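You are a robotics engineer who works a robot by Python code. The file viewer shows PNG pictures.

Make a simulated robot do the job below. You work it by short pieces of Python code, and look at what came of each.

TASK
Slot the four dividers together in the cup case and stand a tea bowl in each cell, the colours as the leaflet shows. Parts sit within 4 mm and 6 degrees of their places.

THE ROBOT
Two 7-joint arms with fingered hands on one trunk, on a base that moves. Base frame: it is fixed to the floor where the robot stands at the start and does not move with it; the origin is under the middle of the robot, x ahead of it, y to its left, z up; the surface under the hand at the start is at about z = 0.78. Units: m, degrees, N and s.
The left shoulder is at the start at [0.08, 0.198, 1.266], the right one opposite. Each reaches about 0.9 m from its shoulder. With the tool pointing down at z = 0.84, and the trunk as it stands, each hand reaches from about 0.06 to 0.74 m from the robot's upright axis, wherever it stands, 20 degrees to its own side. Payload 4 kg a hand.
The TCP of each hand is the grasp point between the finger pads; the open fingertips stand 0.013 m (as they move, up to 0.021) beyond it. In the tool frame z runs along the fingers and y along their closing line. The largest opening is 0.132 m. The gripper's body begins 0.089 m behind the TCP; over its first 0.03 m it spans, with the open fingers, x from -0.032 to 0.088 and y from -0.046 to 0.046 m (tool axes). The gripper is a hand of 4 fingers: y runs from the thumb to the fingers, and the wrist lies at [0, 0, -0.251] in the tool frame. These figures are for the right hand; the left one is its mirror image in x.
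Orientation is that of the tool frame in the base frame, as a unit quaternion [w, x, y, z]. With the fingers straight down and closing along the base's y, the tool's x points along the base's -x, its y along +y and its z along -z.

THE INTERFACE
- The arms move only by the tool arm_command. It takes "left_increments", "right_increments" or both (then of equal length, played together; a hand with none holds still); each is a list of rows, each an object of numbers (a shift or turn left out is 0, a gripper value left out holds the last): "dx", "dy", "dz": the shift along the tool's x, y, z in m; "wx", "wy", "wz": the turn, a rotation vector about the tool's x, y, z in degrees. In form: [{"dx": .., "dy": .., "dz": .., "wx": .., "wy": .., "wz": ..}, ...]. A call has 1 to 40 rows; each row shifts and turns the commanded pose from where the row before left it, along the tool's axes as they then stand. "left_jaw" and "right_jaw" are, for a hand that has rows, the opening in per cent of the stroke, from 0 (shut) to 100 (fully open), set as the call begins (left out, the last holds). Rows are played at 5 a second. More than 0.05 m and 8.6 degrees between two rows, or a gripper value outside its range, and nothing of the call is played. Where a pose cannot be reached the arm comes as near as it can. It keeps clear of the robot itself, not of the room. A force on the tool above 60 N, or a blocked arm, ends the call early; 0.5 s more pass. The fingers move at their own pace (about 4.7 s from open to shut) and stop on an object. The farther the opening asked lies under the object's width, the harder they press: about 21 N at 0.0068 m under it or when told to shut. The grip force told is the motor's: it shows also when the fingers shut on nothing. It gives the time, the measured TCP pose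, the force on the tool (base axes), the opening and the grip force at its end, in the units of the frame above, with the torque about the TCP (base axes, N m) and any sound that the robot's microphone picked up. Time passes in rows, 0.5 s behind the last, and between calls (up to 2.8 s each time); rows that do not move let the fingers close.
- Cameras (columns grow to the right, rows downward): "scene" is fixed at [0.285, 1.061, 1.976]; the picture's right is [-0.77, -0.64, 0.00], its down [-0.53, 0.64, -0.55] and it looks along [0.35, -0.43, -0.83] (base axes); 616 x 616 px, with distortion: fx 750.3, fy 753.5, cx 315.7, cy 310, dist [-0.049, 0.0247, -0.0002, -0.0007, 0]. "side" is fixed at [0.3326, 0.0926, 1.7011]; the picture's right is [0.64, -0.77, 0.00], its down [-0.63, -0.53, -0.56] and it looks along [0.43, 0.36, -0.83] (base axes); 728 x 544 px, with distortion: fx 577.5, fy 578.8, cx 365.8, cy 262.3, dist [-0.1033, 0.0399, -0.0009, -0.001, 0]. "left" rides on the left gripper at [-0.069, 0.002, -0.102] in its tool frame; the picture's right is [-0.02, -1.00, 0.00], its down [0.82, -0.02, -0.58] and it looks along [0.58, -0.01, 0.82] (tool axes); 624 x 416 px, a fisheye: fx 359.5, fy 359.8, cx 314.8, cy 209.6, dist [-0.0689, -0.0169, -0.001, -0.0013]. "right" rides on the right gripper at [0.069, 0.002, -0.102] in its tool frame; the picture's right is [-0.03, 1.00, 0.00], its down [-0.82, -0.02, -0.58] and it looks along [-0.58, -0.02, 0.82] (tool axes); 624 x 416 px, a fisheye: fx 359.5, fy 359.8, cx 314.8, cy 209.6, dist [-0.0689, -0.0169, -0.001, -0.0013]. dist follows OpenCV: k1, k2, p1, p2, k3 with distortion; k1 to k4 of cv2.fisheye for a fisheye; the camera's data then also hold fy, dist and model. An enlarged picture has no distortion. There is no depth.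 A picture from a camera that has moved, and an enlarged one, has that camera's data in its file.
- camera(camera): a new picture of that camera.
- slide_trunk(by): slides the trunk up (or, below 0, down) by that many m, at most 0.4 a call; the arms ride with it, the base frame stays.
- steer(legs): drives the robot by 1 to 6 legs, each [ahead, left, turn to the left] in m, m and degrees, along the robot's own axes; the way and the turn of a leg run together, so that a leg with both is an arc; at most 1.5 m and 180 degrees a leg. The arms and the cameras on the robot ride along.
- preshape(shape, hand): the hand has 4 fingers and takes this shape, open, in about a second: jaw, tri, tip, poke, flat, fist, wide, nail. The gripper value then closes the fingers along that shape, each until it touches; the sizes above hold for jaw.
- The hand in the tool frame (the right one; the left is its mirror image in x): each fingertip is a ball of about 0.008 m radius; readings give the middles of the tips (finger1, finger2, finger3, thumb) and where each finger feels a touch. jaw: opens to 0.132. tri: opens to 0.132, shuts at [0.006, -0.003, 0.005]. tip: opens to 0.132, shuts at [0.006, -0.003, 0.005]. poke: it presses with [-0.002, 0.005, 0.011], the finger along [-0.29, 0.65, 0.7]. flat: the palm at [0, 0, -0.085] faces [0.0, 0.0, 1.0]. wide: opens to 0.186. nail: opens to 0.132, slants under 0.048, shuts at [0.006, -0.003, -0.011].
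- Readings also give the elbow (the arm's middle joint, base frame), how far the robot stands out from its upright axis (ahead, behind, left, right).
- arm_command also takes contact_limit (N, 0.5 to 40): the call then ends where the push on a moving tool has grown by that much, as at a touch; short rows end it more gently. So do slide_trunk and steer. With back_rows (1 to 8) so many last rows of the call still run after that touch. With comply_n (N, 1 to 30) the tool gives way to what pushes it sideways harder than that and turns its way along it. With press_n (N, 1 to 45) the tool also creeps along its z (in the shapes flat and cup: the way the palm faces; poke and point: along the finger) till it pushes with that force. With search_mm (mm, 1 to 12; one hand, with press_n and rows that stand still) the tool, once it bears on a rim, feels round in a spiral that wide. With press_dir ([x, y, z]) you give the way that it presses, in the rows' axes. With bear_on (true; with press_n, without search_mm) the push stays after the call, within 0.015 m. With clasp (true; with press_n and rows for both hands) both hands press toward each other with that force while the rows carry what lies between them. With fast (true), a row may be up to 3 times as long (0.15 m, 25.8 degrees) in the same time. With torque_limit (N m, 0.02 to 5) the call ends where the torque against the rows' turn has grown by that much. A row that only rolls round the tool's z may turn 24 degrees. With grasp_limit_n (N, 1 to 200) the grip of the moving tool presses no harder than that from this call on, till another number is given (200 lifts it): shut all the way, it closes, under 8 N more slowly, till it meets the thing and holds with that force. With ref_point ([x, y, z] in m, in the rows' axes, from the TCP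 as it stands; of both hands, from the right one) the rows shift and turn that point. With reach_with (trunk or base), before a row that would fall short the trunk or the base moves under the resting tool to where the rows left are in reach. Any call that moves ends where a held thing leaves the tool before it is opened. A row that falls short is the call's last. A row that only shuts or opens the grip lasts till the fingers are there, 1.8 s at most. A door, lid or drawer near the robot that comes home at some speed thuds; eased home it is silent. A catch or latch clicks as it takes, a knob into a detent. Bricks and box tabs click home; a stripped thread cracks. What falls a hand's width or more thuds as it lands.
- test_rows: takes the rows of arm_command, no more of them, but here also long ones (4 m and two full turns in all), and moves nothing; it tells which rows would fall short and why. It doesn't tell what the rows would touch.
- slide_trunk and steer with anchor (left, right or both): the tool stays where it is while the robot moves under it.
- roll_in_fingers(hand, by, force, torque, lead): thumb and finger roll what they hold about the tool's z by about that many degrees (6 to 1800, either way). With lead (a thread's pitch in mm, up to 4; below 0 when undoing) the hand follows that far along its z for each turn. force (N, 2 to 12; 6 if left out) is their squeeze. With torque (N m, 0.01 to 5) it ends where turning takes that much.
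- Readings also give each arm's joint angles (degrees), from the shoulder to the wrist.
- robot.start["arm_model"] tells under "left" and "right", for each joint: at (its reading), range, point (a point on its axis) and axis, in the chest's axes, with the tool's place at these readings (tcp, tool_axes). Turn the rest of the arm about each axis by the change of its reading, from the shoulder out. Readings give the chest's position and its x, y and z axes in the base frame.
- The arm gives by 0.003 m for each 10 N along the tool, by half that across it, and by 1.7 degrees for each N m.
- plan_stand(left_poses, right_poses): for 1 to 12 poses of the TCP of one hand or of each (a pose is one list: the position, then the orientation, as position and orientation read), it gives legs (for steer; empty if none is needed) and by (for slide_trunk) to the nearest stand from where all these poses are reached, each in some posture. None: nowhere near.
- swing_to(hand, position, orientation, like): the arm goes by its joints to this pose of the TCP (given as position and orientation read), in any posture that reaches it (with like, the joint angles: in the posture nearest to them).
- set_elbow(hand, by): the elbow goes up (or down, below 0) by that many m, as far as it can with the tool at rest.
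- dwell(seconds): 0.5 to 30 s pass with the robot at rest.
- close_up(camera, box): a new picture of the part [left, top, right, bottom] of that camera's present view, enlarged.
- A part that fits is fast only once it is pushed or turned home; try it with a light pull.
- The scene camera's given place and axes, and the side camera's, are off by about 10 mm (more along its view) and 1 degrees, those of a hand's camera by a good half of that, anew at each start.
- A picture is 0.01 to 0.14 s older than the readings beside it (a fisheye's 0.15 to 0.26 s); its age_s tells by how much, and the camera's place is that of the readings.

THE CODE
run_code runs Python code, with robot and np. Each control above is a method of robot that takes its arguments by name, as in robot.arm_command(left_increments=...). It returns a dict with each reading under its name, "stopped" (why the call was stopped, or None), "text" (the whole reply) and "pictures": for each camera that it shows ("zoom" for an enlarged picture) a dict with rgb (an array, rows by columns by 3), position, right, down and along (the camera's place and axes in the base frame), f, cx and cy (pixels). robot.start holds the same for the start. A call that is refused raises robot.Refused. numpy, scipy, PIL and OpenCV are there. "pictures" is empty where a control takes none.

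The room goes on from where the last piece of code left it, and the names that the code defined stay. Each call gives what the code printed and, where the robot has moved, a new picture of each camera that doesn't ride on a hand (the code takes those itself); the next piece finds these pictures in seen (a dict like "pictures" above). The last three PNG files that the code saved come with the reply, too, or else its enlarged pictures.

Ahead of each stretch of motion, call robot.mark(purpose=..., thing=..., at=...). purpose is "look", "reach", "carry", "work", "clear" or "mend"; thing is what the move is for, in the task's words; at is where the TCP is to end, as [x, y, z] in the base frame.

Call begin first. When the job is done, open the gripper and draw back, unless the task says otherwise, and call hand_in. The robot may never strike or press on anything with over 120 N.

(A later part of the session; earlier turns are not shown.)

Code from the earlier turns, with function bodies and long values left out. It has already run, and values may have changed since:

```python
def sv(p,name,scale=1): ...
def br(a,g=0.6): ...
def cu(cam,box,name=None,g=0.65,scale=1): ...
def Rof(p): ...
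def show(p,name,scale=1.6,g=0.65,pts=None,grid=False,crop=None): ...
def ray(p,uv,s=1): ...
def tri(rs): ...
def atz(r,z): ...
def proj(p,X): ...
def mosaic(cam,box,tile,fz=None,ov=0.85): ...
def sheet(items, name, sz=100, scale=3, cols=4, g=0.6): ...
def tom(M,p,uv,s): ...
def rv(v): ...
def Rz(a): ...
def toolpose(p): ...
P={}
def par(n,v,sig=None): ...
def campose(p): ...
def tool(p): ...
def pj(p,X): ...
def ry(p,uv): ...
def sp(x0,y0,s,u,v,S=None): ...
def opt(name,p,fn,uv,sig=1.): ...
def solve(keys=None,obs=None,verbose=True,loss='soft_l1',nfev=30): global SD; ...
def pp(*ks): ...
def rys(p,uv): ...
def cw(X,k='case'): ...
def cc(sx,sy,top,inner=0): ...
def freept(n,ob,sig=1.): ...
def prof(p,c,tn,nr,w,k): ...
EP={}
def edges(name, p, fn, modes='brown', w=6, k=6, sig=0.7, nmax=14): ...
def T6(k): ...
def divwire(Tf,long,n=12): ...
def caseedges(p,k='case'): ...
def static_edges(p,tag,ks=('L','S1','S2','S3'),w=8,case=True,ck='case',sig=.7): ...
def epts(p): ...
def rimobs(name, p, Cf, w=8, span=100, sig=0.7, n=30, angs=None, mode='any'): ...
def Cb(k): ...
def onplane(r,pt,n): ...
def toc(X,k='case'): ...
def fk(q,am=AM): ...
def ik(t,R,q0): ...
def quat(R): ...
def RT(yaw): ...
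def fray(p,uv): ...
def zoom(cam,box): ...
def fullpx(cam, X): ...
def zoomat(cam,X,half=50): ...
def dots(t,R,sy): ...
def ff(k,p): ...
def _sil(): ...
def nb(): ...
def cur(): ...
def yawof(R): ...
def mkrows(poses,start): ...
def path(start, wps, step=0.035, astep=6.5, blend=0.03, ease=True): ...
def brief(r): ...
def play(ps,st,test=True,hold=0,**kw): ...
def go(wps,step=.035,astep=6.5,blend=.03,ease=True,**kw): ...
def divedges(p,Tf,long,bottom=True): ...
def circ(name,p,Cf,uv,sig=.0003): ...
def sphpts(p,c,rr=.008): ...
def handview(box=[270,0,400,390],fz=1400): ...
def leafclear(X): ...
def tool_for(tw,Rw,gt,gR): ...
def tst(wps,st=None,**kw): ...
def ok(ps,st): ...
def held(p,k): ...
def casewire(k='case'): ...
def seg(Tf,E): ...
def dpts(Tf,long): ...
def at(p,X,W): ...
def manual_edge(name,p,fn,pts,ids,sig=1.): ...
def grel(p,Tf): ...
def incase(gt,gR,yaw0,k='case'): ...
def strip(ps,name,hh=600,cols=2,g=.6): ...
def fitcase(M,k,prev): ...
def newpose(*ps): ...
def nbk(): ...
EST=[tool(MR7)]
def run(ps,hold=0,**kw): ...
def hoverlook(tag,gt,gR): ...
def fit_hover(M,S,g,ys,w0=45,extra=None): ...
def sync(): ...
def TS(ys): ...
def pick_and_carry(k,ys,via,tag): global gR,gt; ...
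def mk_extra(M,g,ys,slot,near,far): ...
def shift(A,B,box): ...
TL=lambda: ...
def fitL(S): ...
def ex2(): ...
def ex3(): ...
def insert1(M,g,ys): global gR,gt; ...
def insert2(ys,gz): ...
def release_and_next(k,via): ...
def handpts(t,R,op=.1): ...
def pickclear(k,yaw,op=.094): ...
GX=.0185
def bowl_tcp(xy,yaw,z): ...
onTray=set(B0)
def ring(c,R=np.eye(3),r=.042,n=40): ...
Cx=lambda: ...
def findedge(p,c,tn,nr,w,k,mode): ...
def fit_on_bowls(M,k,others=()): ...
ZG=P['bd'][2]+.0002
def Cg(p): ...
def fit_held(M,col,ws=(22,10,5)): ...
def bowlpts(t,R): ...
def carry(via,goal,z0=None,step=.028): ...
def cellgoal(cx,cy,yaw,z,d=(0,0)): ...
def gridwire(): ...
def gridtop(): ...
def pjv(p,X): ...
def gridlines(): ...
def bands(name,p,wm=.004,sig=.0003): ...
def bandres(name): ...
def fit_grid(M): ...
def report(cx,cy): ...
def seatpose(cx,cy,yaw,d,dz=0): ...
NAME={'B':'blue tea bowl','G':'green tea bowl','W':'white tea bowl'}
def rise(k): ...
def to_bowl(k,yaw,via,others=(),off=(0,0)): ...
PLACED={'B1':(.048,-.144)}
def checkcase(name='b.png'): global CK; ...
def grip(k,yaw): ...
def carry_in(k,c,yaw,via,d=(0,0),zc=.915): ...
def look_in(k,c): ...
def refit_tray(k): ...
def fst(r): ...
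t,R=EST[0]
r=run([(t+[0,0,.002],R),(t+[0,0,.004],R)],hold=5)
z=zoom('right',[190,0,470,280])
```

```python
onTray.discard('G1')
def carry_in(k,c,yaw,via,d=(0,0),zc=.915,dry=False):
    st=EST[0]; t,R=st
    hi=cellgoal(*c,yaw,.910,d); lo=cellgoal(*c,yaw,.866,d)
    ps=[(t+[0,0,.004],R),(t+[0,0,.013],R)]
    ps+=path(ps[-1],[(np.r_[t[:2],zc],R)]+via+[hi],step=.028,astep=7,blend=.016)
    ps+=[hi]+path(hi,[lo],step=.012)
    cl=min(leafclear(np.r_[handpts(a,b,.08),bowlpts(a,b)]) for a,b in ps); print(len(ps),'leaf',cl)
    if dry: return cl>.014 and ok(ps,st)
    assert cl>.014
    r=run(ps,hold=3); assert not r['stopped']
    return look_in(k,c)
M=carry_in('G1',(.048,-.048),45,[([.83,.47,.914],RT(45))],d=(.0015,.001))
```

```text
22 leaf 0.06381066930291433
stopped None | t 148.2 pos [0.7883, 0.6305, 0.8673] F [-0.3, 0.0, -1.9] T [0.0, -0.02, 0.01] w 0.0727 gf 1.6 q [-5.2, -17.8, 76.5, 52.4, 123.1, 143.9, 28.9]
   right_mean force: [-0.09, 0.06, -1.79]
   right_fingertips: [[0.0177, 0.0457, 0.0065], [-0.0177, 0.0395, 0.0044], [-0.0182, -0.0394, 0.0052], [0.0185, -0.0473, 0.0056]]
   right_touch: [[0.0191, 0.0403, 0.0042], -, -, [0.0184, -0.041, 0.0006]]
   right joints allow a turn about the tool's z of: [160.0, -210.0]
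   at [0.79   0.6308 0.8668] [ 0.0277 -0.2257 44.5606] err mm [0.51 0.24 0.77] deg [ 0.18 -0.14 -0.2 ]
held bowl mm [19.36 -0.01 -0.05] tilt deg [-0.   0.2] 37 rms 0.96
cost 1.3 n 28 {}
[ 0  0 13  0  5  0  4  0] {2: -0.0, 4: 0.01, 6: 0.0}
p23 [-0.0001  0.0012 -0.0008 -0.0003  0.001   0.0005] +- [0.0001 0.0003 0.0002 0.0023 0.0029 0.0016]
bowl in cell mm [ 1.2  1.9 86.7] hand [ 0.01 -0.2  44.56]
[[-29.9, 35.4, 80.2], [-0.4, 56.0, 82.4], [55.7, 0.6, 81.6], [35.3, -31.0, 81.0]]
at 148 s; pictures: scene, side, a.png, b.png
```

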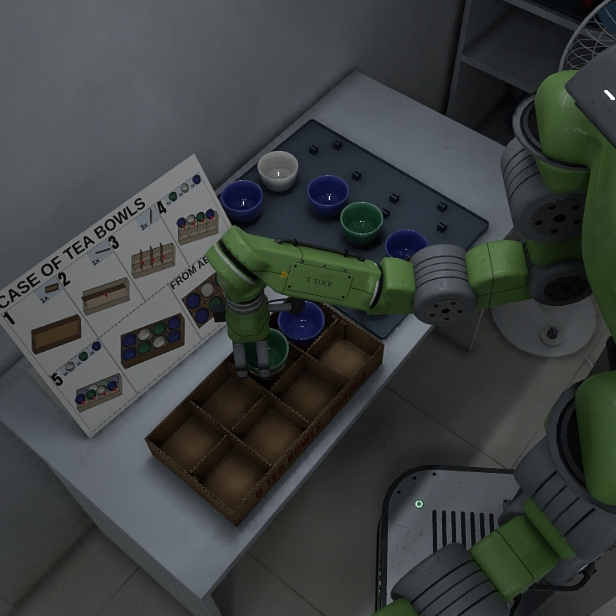

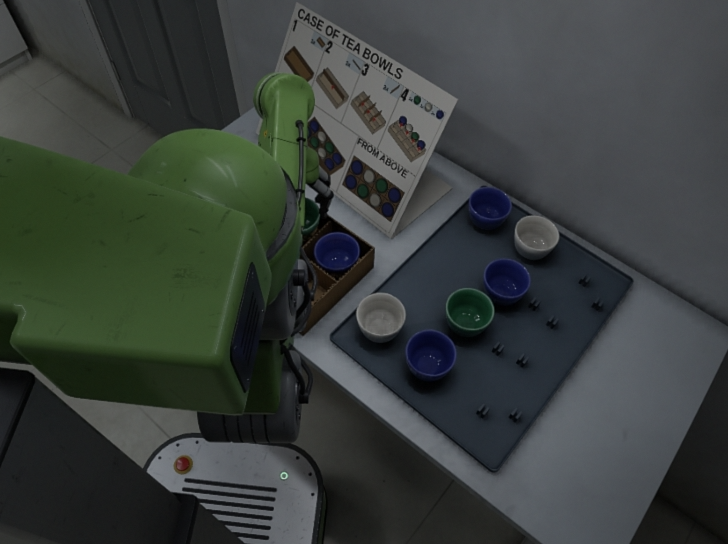

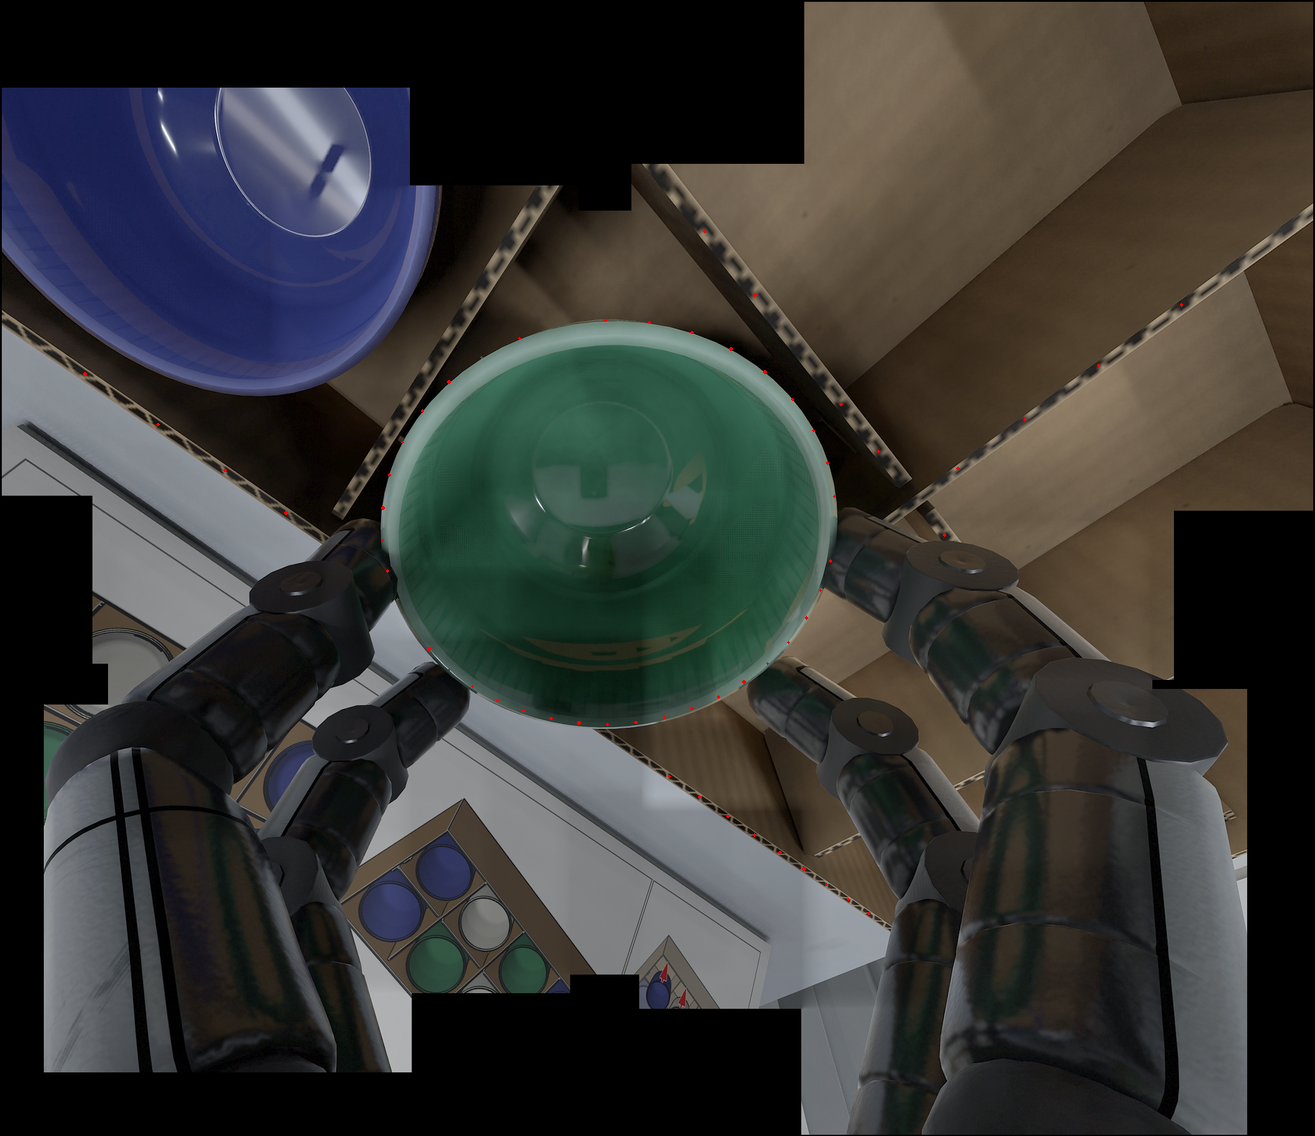

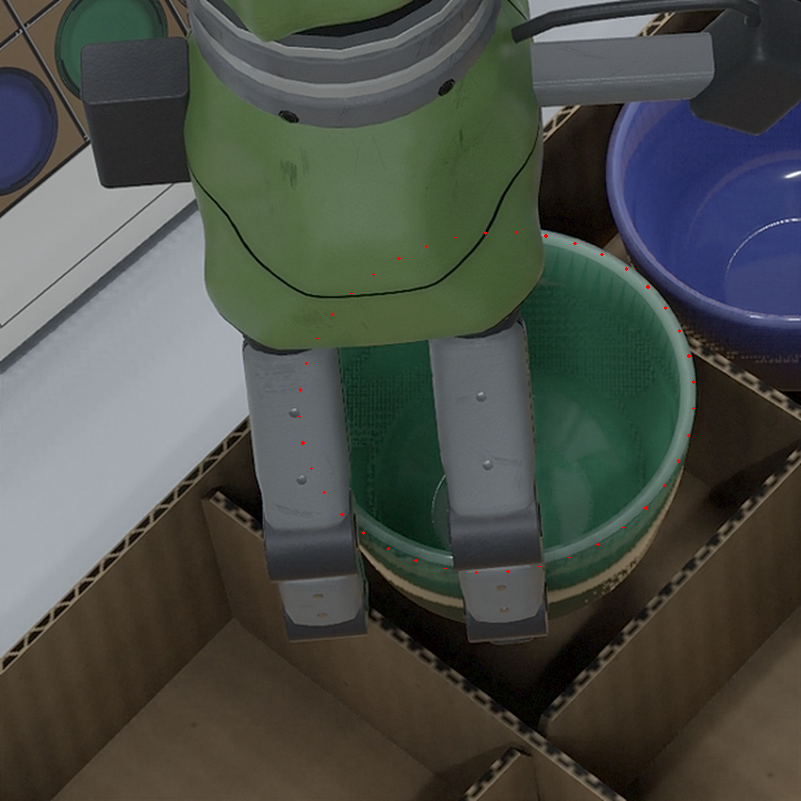

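```python
def set_down(k,c,yaw,d,dz=-.001):
    g=seatpose(*c,yaw,d,dz)
    g1=(g[0]+[0,0,.022],g[1]); g2=(g[0]+[0,0,.003],g[1])
    r=run([g1]+path(g1,[g2],step=.0035,ease=False)+path(g2,[g],step=.0015,ease=False),hold=3,contact_limit=3)
    return r
def let_go(k):
    r=run([],hold=3,right_jaw=59,test=False); fst(r)
    r=run([],hold=1,right_jaw=62,test=False); fst(r)
    return r
r=set_down('G1',(.048,-.048),45,(.0015,.001)); fst(r)
M=look_in('G1',(.048,-.048))
```

```text
stopped None | t 150.8 pos [0.7903, 0.629, 0.8391] F [0.1, -0.1, -1.1] T [0.03, 0.0, 0.01] w 0.0727 gf 1.8 q [-4.9, -16.5, 70.7, 54.1, 126.5, 139.4, 32.0]
   right_mean force: [-0.14, -0.23, -0.76]
   right_fingertips: [[0.0177, 0.0457, 0.0065], [-0.0177, 0.0395, 0.0044], [-0.0182, -0.0394, 0.0052], [0.0185, -0.0473, 0.0056]]
   right_touch: [[0.0185, 0.0393, 0.0036], -, -, [0.0173, -0.0411, 0.0016]]
   right joints allow a turn about the tool's z of: [160.0, -210.0]
   at [0.7908 0.63   0.8384] [ 0.1252  0.3992 44.5897] err mm [ 0.63 -1.17  0.65] deg [-0.19  0.37 -0.03]
pair1 0.0465 pair2 0.0394 gf 1.8
held bowl mm [19.07  0.04  1.28] tilt deg [-0.1 -1.5] 35 rms 1.01
cost 28.9 n 24 {'t_g': 2.9}
[ 0  0 12  0  2  0  4  0] {2: -0.01, 4: 1.13, 6: -0.04}
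p24 [ 0.0007  0.0024 -0.0011 -0.0013 -0.0061  0.    ] +- [0.0003 0.0007 0.0004 0.0024 0.0062 0.0022]
bowl in cell mm [ 2.9  2.5 56.9] hand [-0.02  0.28 44.55]
[[-28.4, 35.8, 51.7], [1.1, 56.4, 53.6], [57.2, 0.9, 52.8], [36.7, -30.6, 52.6]]
at 151 s; pictures: scene, side, a.png, b.png
```

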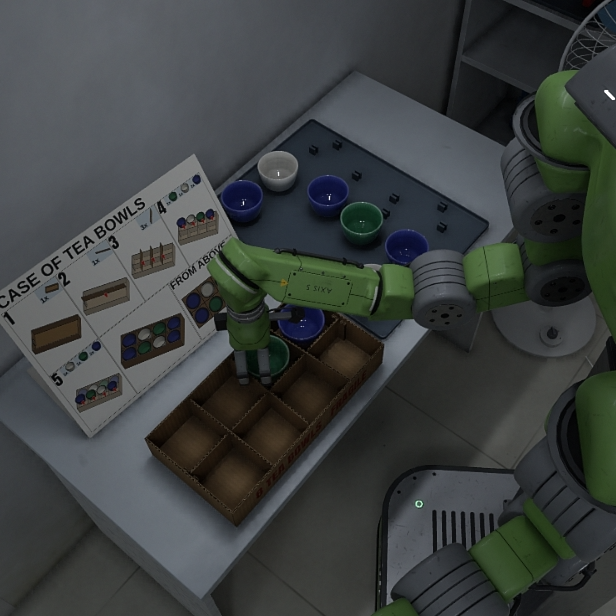

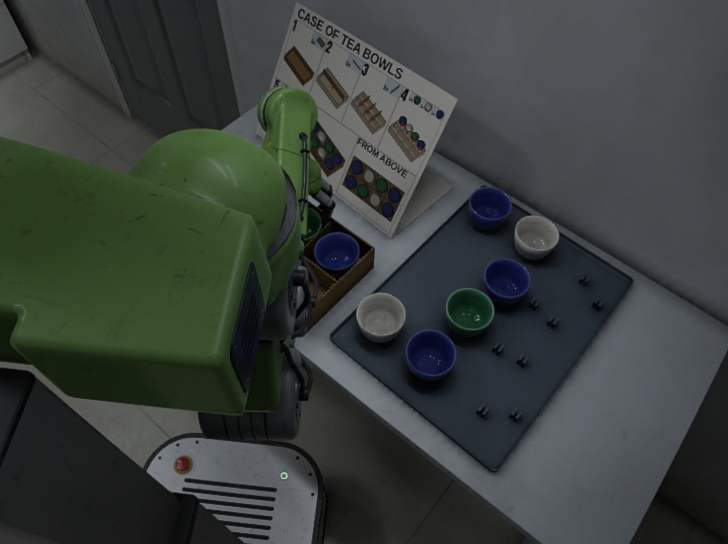

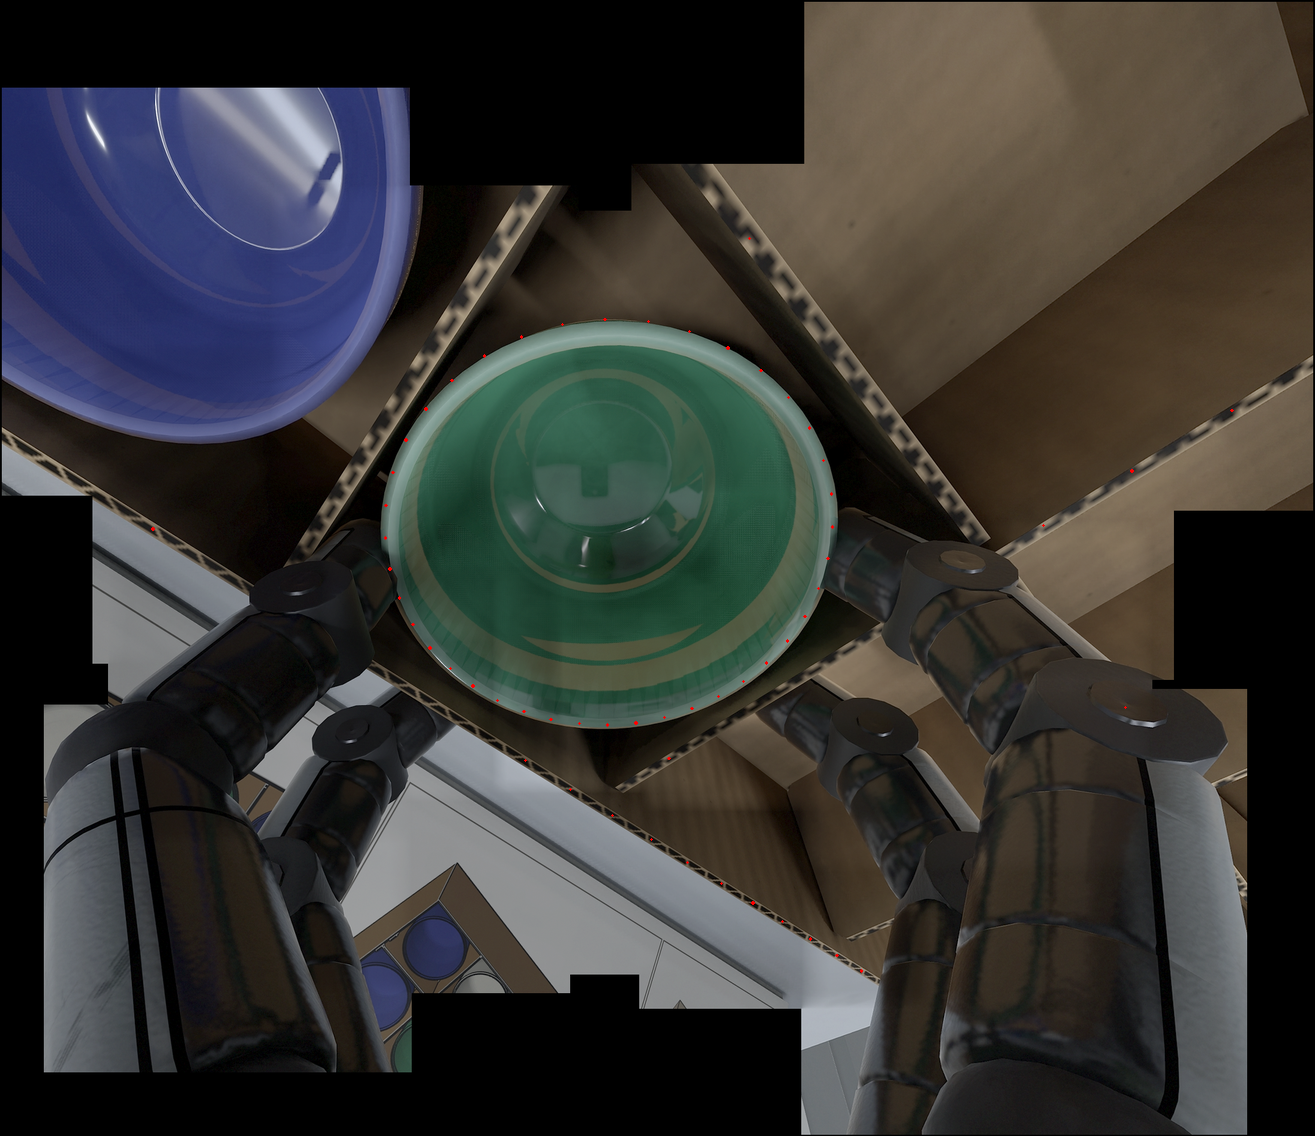

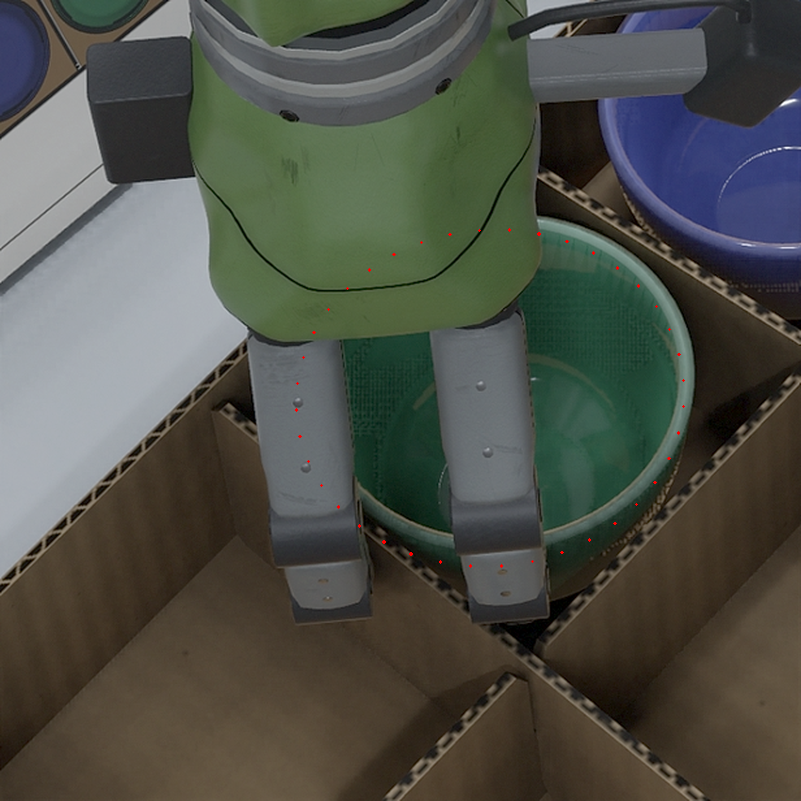

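```python
robot.mark(purpose="clear",thing="green tea bowl",at=[.79,.63,.872])
r=let_go('G1'); assert not r.get('right_touch') or all(x is None for x in r['right_touch'])
r=rise('G1'); PLACED['G1']=(.048,-.048)
M=to_bowl('W2',90,[([.885,.41,.882],RT(70)),([1.01,.305,.878],RT(90))])
S=checkcase()
```

```text
stopped None | t 152.0 pos [0.7904, 0.629, 0.8394] F [-0.2, -0.5, 0.8] T [0.01, -0.04, 0.03] w 0.0786 gf 0.1 q [-4.9, -16.4, 70.7, 54.1, 126.4, 139.5, 31.9]
   right_mean force: [-0.17, -0.14, -0.44]
   right_fingertips: [[0.0173, 0.0474, 0.0058], [-0.0177, 0.0458, 0.0049], [-0.0178, -0.0457, 0.0061], [0.0193, -0.0479, 0.0057]]
   right_touch: [-, -, -, [0.0184, -0.0416, 0.0003]]
   right joints allow a turn about the tool's z of: [160.0, -210.0]
pair1 0.0476 pair2 0.0458 gf 0.1
stopped None | t 152.5 pos [0.7902, 0.629, 0.8394] F [0.5, 0.4, 0.3] T [0.02, -0.02, -0.03] w 0.081 gf 0.2 q [-4.9, -16.5, 70.7, 54.1, 126.4, 139.5, 31.9]
   right_mean force: [0.02, -0.09, 0.08]
   right_fingertips: [[0.0173, 0.0474, 0.0058], [-0.0189, 0.0486, 0.0043], [-0.0175, -0.0484, 0.0049], [0.0178, -0.0491, 0.0041]]
   right joints allow a turn about the tool's z of: [160.0, -210.0]
pair1 0.0482 pair2 0.0485 gf 0.2
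stopped None | t 153.7 pos [0.7879, 0.6294, 0.8725] F [0.9, -0.4, 0.4] T [-0.06, 0.01, 0.01] w 0.0819 gf 0.0 q [-5.0, -17.7, 77.5, 51.6, 121.7, 145.7, 27.4]
   right_fingertips: [[0.0173, 0.0474, 0.0058], [-0.0183, 0.0495, 0.0044], [-0.0175, -0.0484, 0.0049], [0.0185, -0.0495, 0.0055]]
   right joints allow a turn about the tool's z of: [160.0, -210.0]
   at [0.7884 0.6293 0.8715] [-0.1039  0.3732 44.5986] err mm [-2.1  -0.14 -0.54] deg [-0.16 -0.15  0.1 ]
15 leaf 0.015431013651180358 wall 0.02517617861583088 pick 0.018029593982220024
stopped None | t 158.0 pos [1.0596, 0.2834, 0.8709] F [-0.4, -0.3, 0.5] T [0.06, -0.02, 0.0] w 0.0935 gf 0.1 q [43.4, 40.0, 37.8, 16.7, 141.8, 115.9, -47.0]
   right_mean force: [0.3, 0.22, -0.15]
   right_fingertips: [[0.0181, 0.0548, 0.0065], [-0.0182, 0.0541, 0.0047], [-0.0171, -0.055, 0.0054], [0.0189, -0.0544, 0.0048]]
   right joints allow a turn about the tool's z of: [230.0, -130.0]
   at [1.0596 0.2821 0.8703] [-0.0749 -0.2847 90.1037] err mm [4.78 2.35 2.35] deg [ 0.28 -0.07  0.1 ]
cost 7.1 n 54 {}
[48]
p25 [ 0.0015  0.     -0.0012  0.0016  0.0015  0.0002] +- [0.0001 0.0001 0.0001 0.0028 0.0028 0.003 ]
tool [1.0611 0.2821 0.8692] [ 0.0111 -0.3778 90.1141] bowl in tool [21.0449  6.2799 29.2831]
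case6 [ 0.7272  0.6649  0.7792 -0.0066] moved mm [ 0.0092  0.0313 -0.0005  0.0888] rms 0.6690736402081595 71
grid [  0.5 -96.9  31.8  -0.8 -45.1  95.9   2.2]
B1 off mm [1.4 0.7] n 40 med 0.49
G1 off mm [ 2.1 -0.5] n 40 med 0.68
at 158 s; pictures: scene, side, a.png, b.png
```

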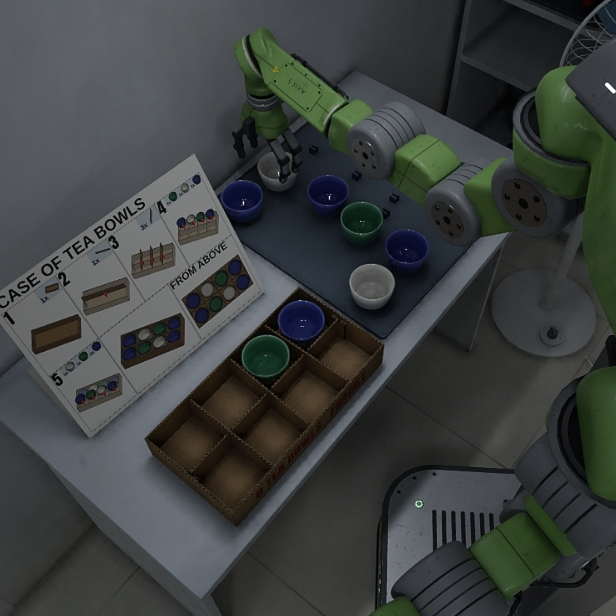

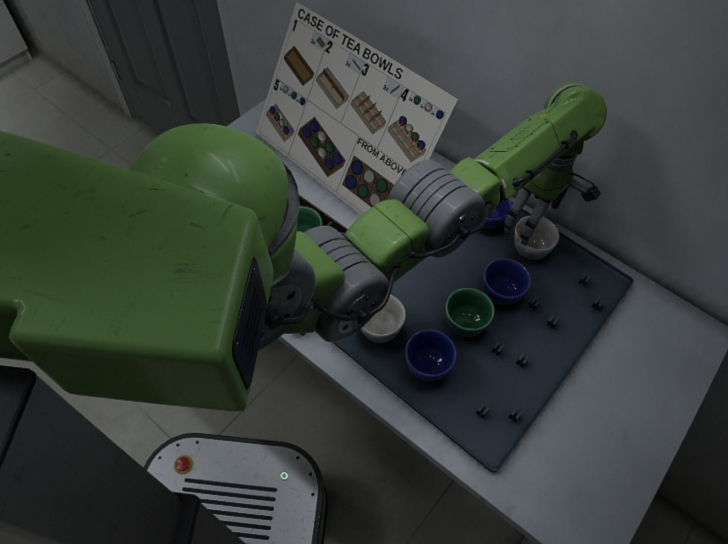

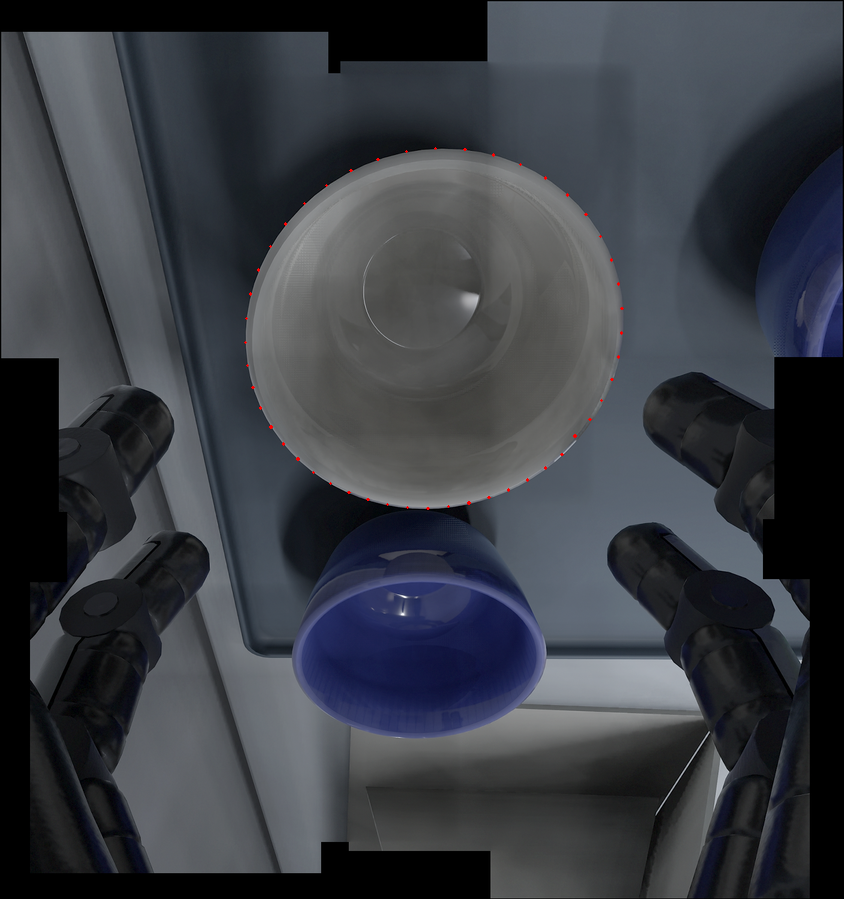

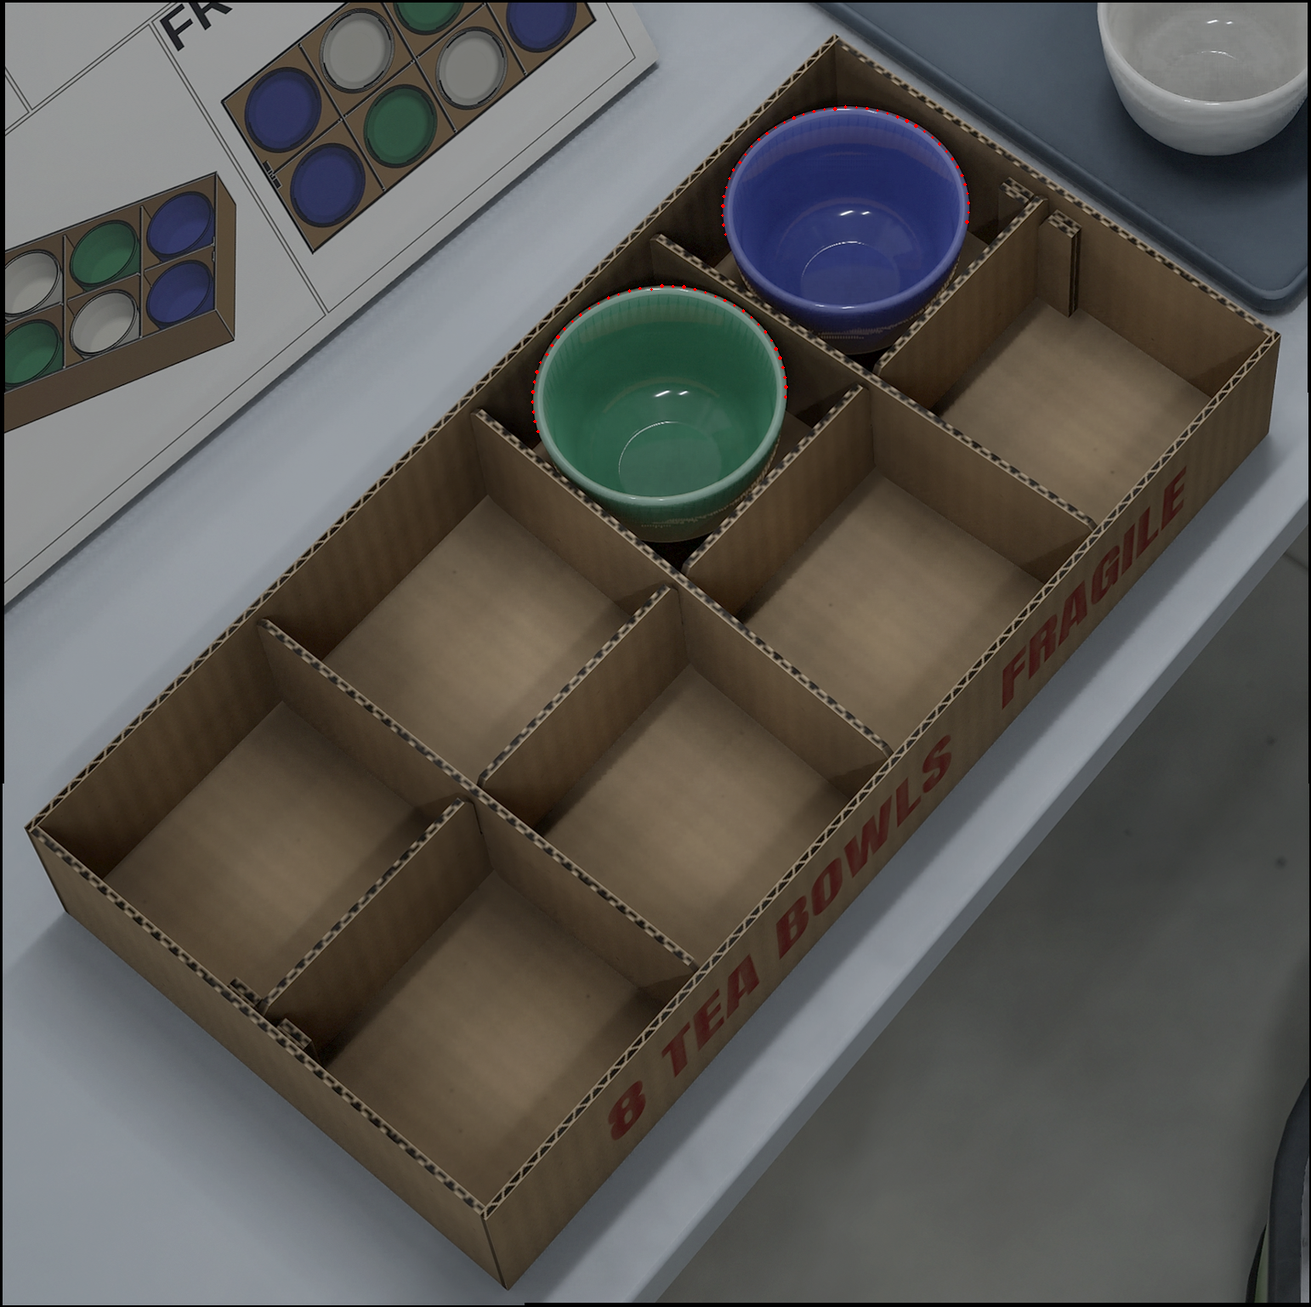

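```python
print(bowl_tcp(P['W2'],90,ZG), P['W2'], onTray)
M=handview([150,0,510,390],fz=1000); show(M,'a.png',.8)
```

```text
(array([1.0548, 0.2798, 0.84  ]), array([[-0., -1.,  0.],
       [-1.,  0.,  0.],
       [ 0.,  0., -1.]])) [1.0548 0.2613] {'B3', 'B4', 'W2', 'B2', 'W1', 'G2'}
at 158 s; pictures: a.png
```

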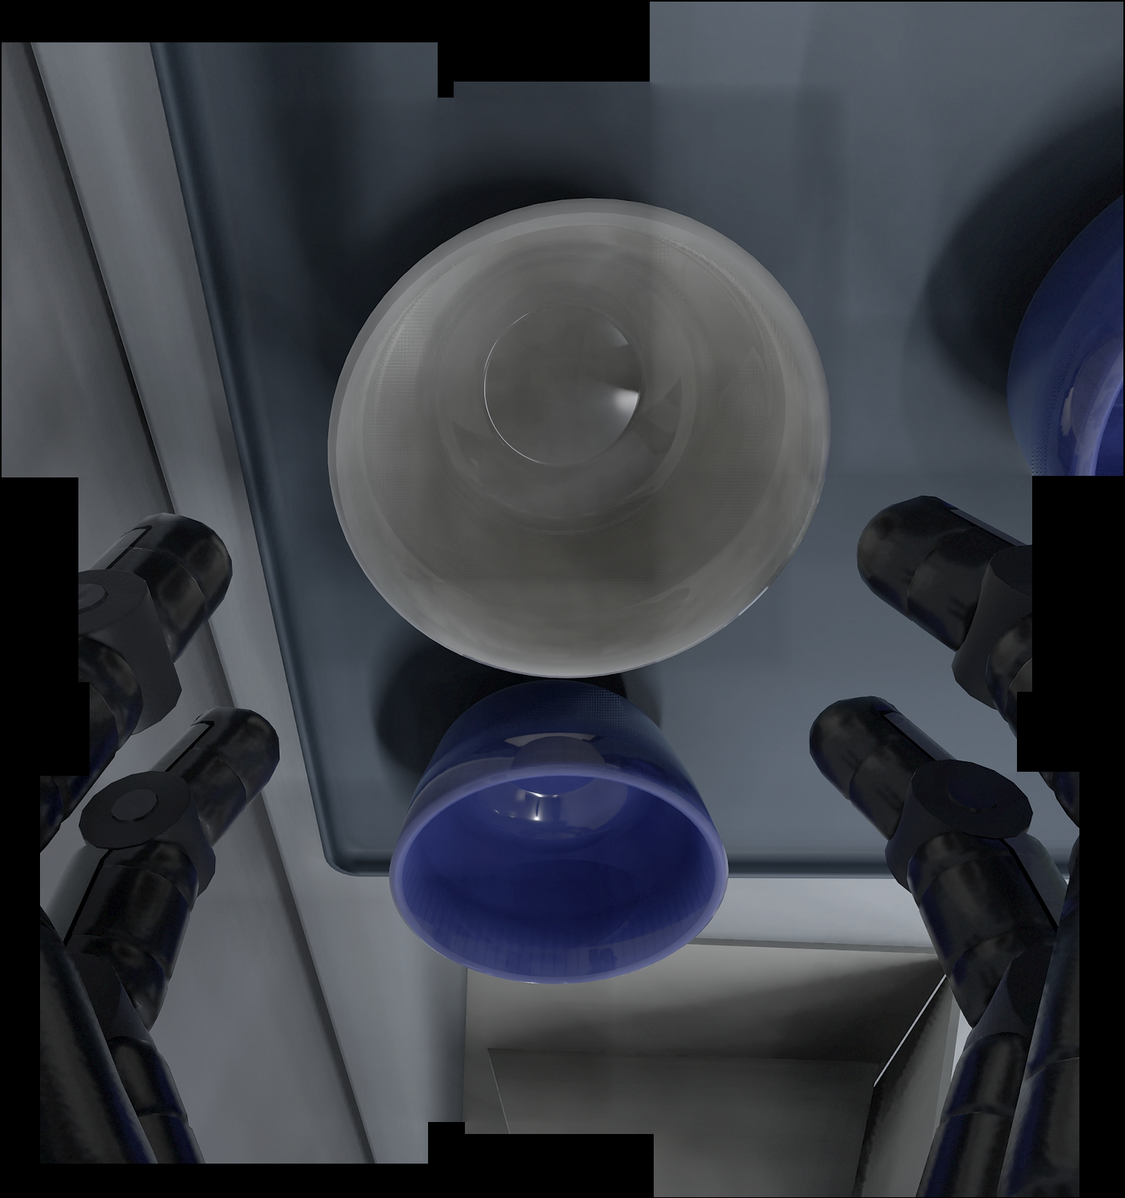

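```python
def descend(k,yaw):
    g=bowl_tcp(P[k],yaw,ZG); t,R=EST[0]
    robot.mark(purpose="reach",thing=NAME[k[0]],at=[float(x) for x in g[0]])
    ps=[]
    for fl,z in((.5,t[2]-.002),(.9,t[2]-.005),(1,t[2]-.009),(1,.853),(1,.846),(1,.842),(1,ZG)):
        ps.append((np.r_[t[:2]+fl*(g[0][:2]-t[:2]),z],g[1]))
    r=run(ps,hold=3)
    M=handview([150,0,510,390],fz=1000); Rs=sync()[1]; fit_on_bowls(M,k); EST[0]=(EST[0][0],Rs); show(M,'a.png',.6,pts=EP['t_b'][1])
    return r
r=descend('W2',90)
```

```text
stopped None | t 160.1 pos [1.0529, 0.2781, 0.8391] F [-0.4, 0.0, 1.1] T [0.01, -0.03, 0.0] w 0.0935 gf 0.1 q [43.7, 38.3, 35.1, 18.4, 143.5, 111.9, -45.2]
   right_mean force: [-0.1, 0.02, -0.18]
   right_fingertips: [[0.0181, 0.0548, 0.0065], [-0.0182, 0.0541, 0.0047], [-0.0171, -0.055, 0.0054], [0.0189, -0.0544, 0.0048]]
   right joints allow a turn about the tool's z of: [220.0, -130.0]
   at [1.0541 0.2789 0.8397] [ 0.1451  0.0677 90.135 ] err mm [-0.74 -0.88 -0.24] deg [-0.07  0.15  0.13]
cost 26.1 n 54 {}
[48]
p27 [-0.0003  0.0001 -0.001  -0.003   0.0012 -0.    ] +- [0.0001 0.0001 0.0001 0.003  0.0025 0.003 ]
tool [1.0538 0.279  0.8387] [ 0.2167  0.2373 90.1329] bowl in tool [17.7597 -0.9623 -1.0055]
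at 160 s; pictures: scene, side, a.png
```

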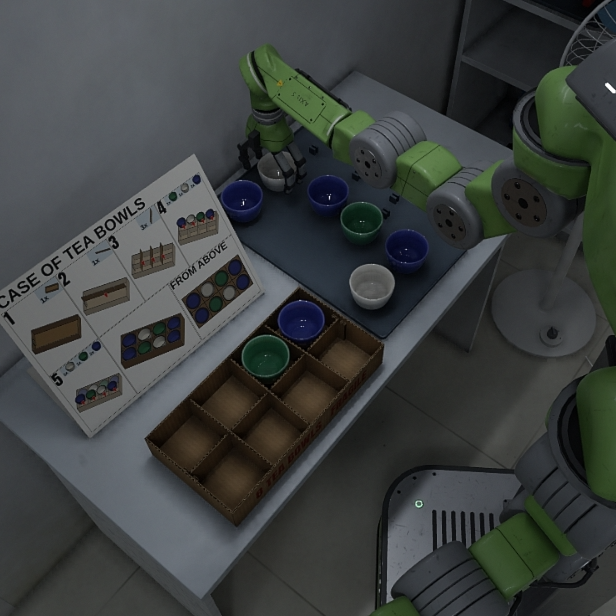

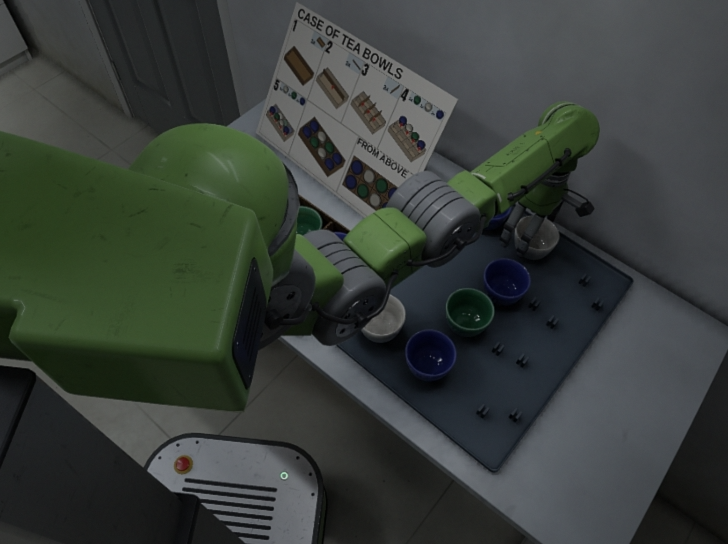

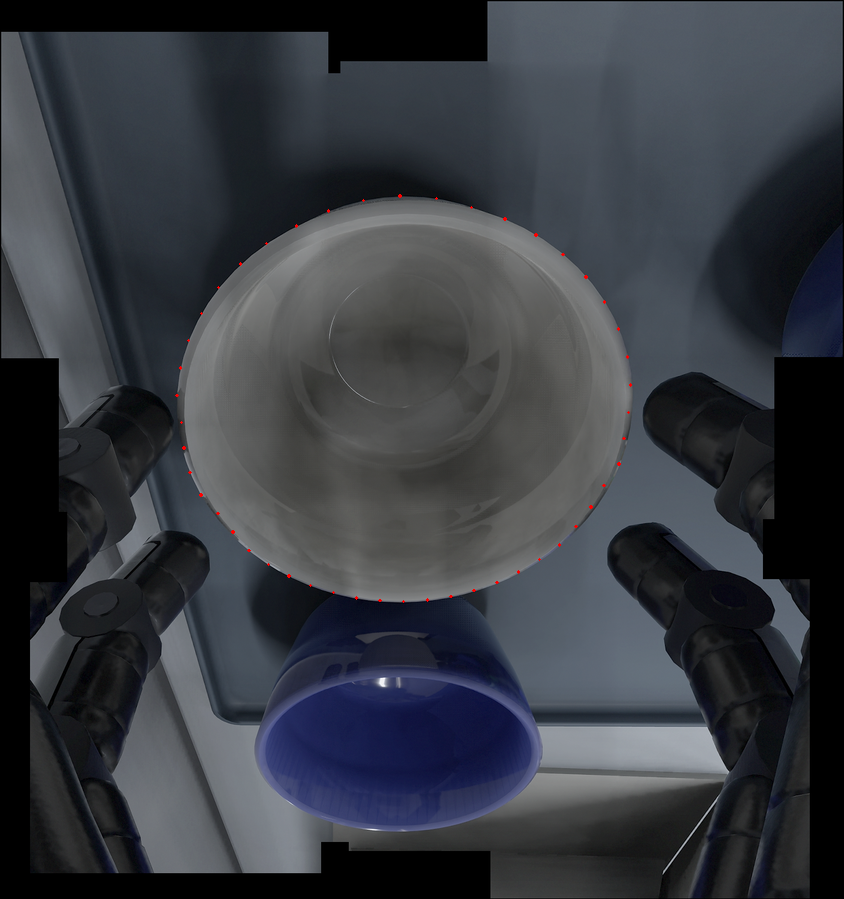

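```python
def grip2(k,yaw,a=57.3,b=54.8):
    g=bowl_tcp(P[k],yaw,ZG)
    r=run([g],hold=5,right_jaw=a,grasp_limit_n=200,test=False); fst(r)
    r=run([],hold=9,right_jaw=b,grasp_limit_n=2,test=False); fst(r); return r
def lift0(k,c,yaw):
    robot.mark(purpose="carry",thing=NAME[k[0]],at=[float(x) for x in cellgoal(*c,yaw,.839)[0]])
    t,R=EST[0]; r=run([(t+[0,0,.0015],R),(t+[0,0,.004],R)],hold=4); fst(r)
    P['gb']=np.array([GX,0,.001,0,0]); z=zoom('right',[190,0,470,280]); fit_held(z,k[0],(12,6,4)); show(z,'a.png',1); return r
r=grip2('W2',90)
if r['right_grip_force']>1.2: r=lift0('W2',(.048,.048),45)
```

```text
stopped None | t 161.8 pos [1.0534, 0.2794, 0.8415] F [-0.2, 0.0, 0.2] T [0.07, 0.02, -0.01] w 0.0689 gf 2.5 q [43.6, 38.4, 35.1, 18.3, 143.4, 112.1, -45.2]
   right_mean force: [0.2, -0.23, 0.1]
   right_fingertips: [[0.0185, 0.0445, 0.0047], [-0.0181, 0.0354, 0.0055], [-0.0186, -0.0345, 0.0049], [0.018, -0.0475, 0.0047]]
   right_touch: [[0.0184, 0.0397, 0.0037], -, -, [0.0183, -0.041, 0.0013]]
   right joints allow a turn about the tool's z of: [220.0, -130.0]
   at [1.0546 0.2803 0.8392] [ 0.0362  0.2304 90.1043] err mm [-0.21  0.53 -0.74] deg [-0.23  0.04  0.1 ]
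pair1 0.046 pair2 0.035 gf 2.5
stopped None | t 163.7 pos [1.0534, 0.2794, 0.8417] F [0.2, 0.6, -0.3] T [-0.01, -0.01, 0.02] w 0.0721 gf 0.1 q [43.6, 38.4, 35.1, 18.3, 143.4, 112.1, -45.2]
   right_mean force: [0.01, -0.14, -0.26]
   right_fingertips: [[0.0184, 0.0471, 0.0053], [-0.0176, 0.0365, 0.0048], [-0.0178, -0.0372, 0.0054], [0.0183, -0.0477, 0.0052]]
   right joints allow a turn about the tool's z of: [220.0, -130.0]
pair1 0.0474 pair2 0.0368 gf 0.1
at 164 s; pictures: scene, side
```

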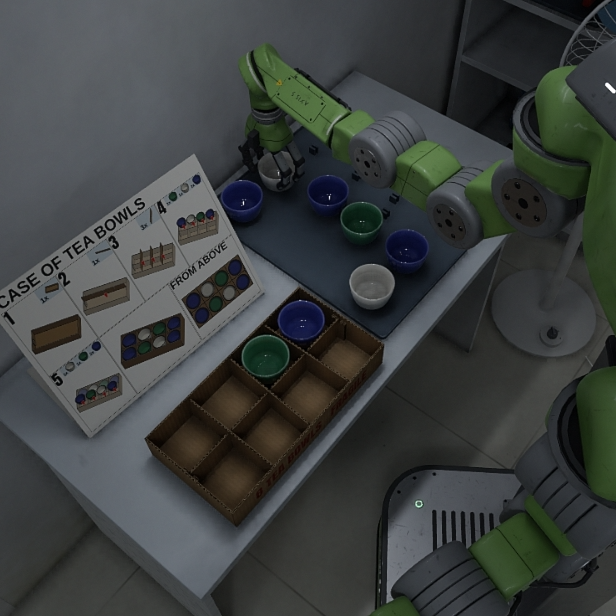

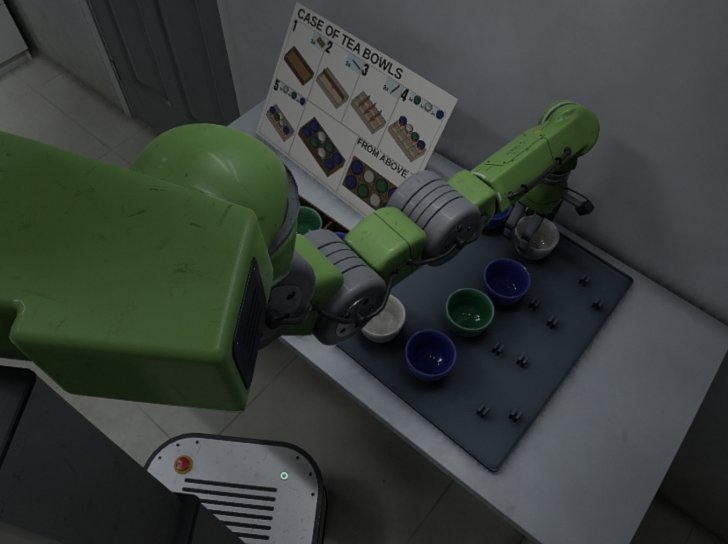

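```python
robot.mark(purpose="mend",thing=NAME['W'],at=[float(x) for x in EST[0][0]])
r=run([],hold=2,right_jaw=62,grasp_limit_n=200,test=False); fst(r)
```

```text
stopped None | t 164.5 pos [1.0534, 0.2795, 0.8418] F [0.5, 0.4, 0.2] T [0.02, 0.01, -0.03] w 0.0819 gf 0.1 q [43.6, 38.4, 35.1, 18.3, 143.4, 112.1, -45.2]
   right_mean force: [-0.03, -0.11, -0.09]
   right_fingertips: [[0.0175, 0.0486, 0.0063], [-0.0185, 0.0491, 0.0045], [-0.0179, -0.0479, 0.0051], [0.0181, -0.0492, 0.0049]]
   right joints allow a turn about the tool's z of: [220.0, -130.0]
pair1 0.0489 pair2 0.0485 gf 0.1
at 165 s; pictures: scene, side
```

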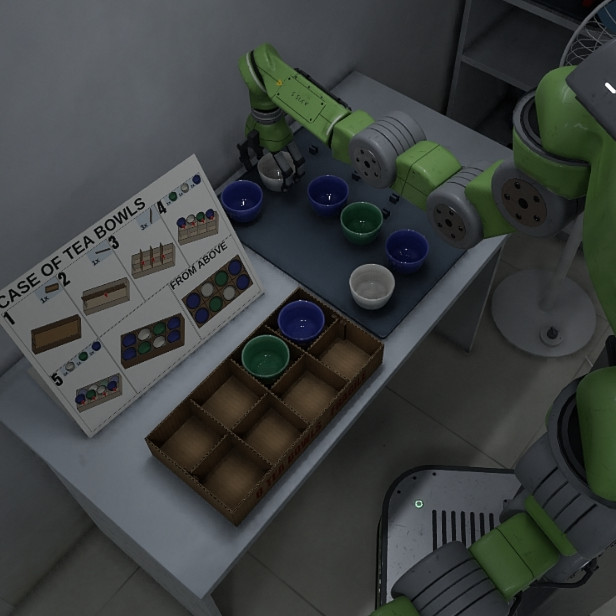

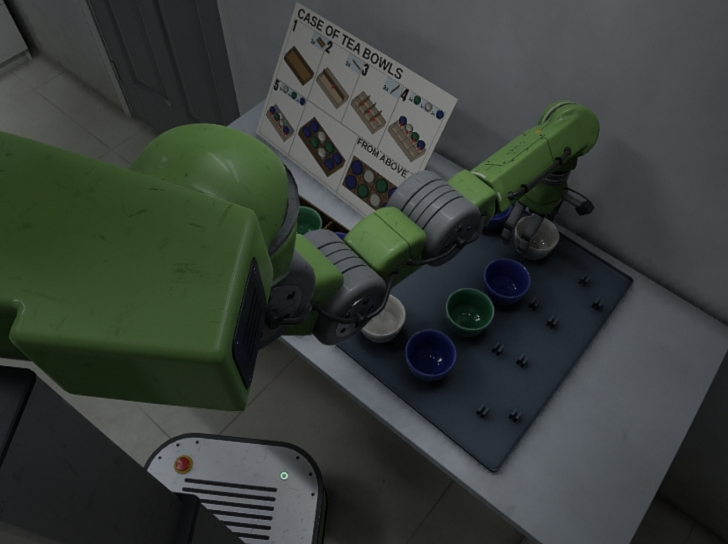

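```python
robot.mark(purpose="reach",thing=NAME['W'],at=[float(x) for x in EST[0][0]])
r=run([],hold=9,right_jaw=55.3,grasp_limit_n=2,test=False); fst(r)
P['gb']=np.array([GX,0,.001,0,0]); z=zoom('right',[190,0,470,280]); fit_held(z,'W',(12,6,4))
```

```text
stopped None | t 166.7 pos [1.0535, 0.2794, 0.8417] F [0.5, -0.5, -0.6] T [-0.01, -0.03, 0.01] w 0.0733 gf 1.9 q [43.6, 38.4, 35.1, 18.3, 143.4, 112.1, -45.2]
   right_mean force: [0.39, -0.14, 0.11]
   right_fingertips: [[0.0179, 0.0463, 0.0051], [-0.0175, 0.0412, 0.0045], [-0.0176, -0.0415, 0.005], [0.0173, -0.0468, 0.0046]]
   right_touch: [[0.0188, 0.0406, 0.003], -, -, [0.0182, -0.0411, 0.0011]]
   right joints allow a turn about the tool's z of: [220.0, -130.0]
pair1 0.0466 pair2 0.0414 gf 1.9
held bowl mm [18.61 -0.04  1.23] tilt deg [-0.7 -1.1] 46 rms 0.84
at 167 s; pictures: scene, side, 1010_zoom.png
```

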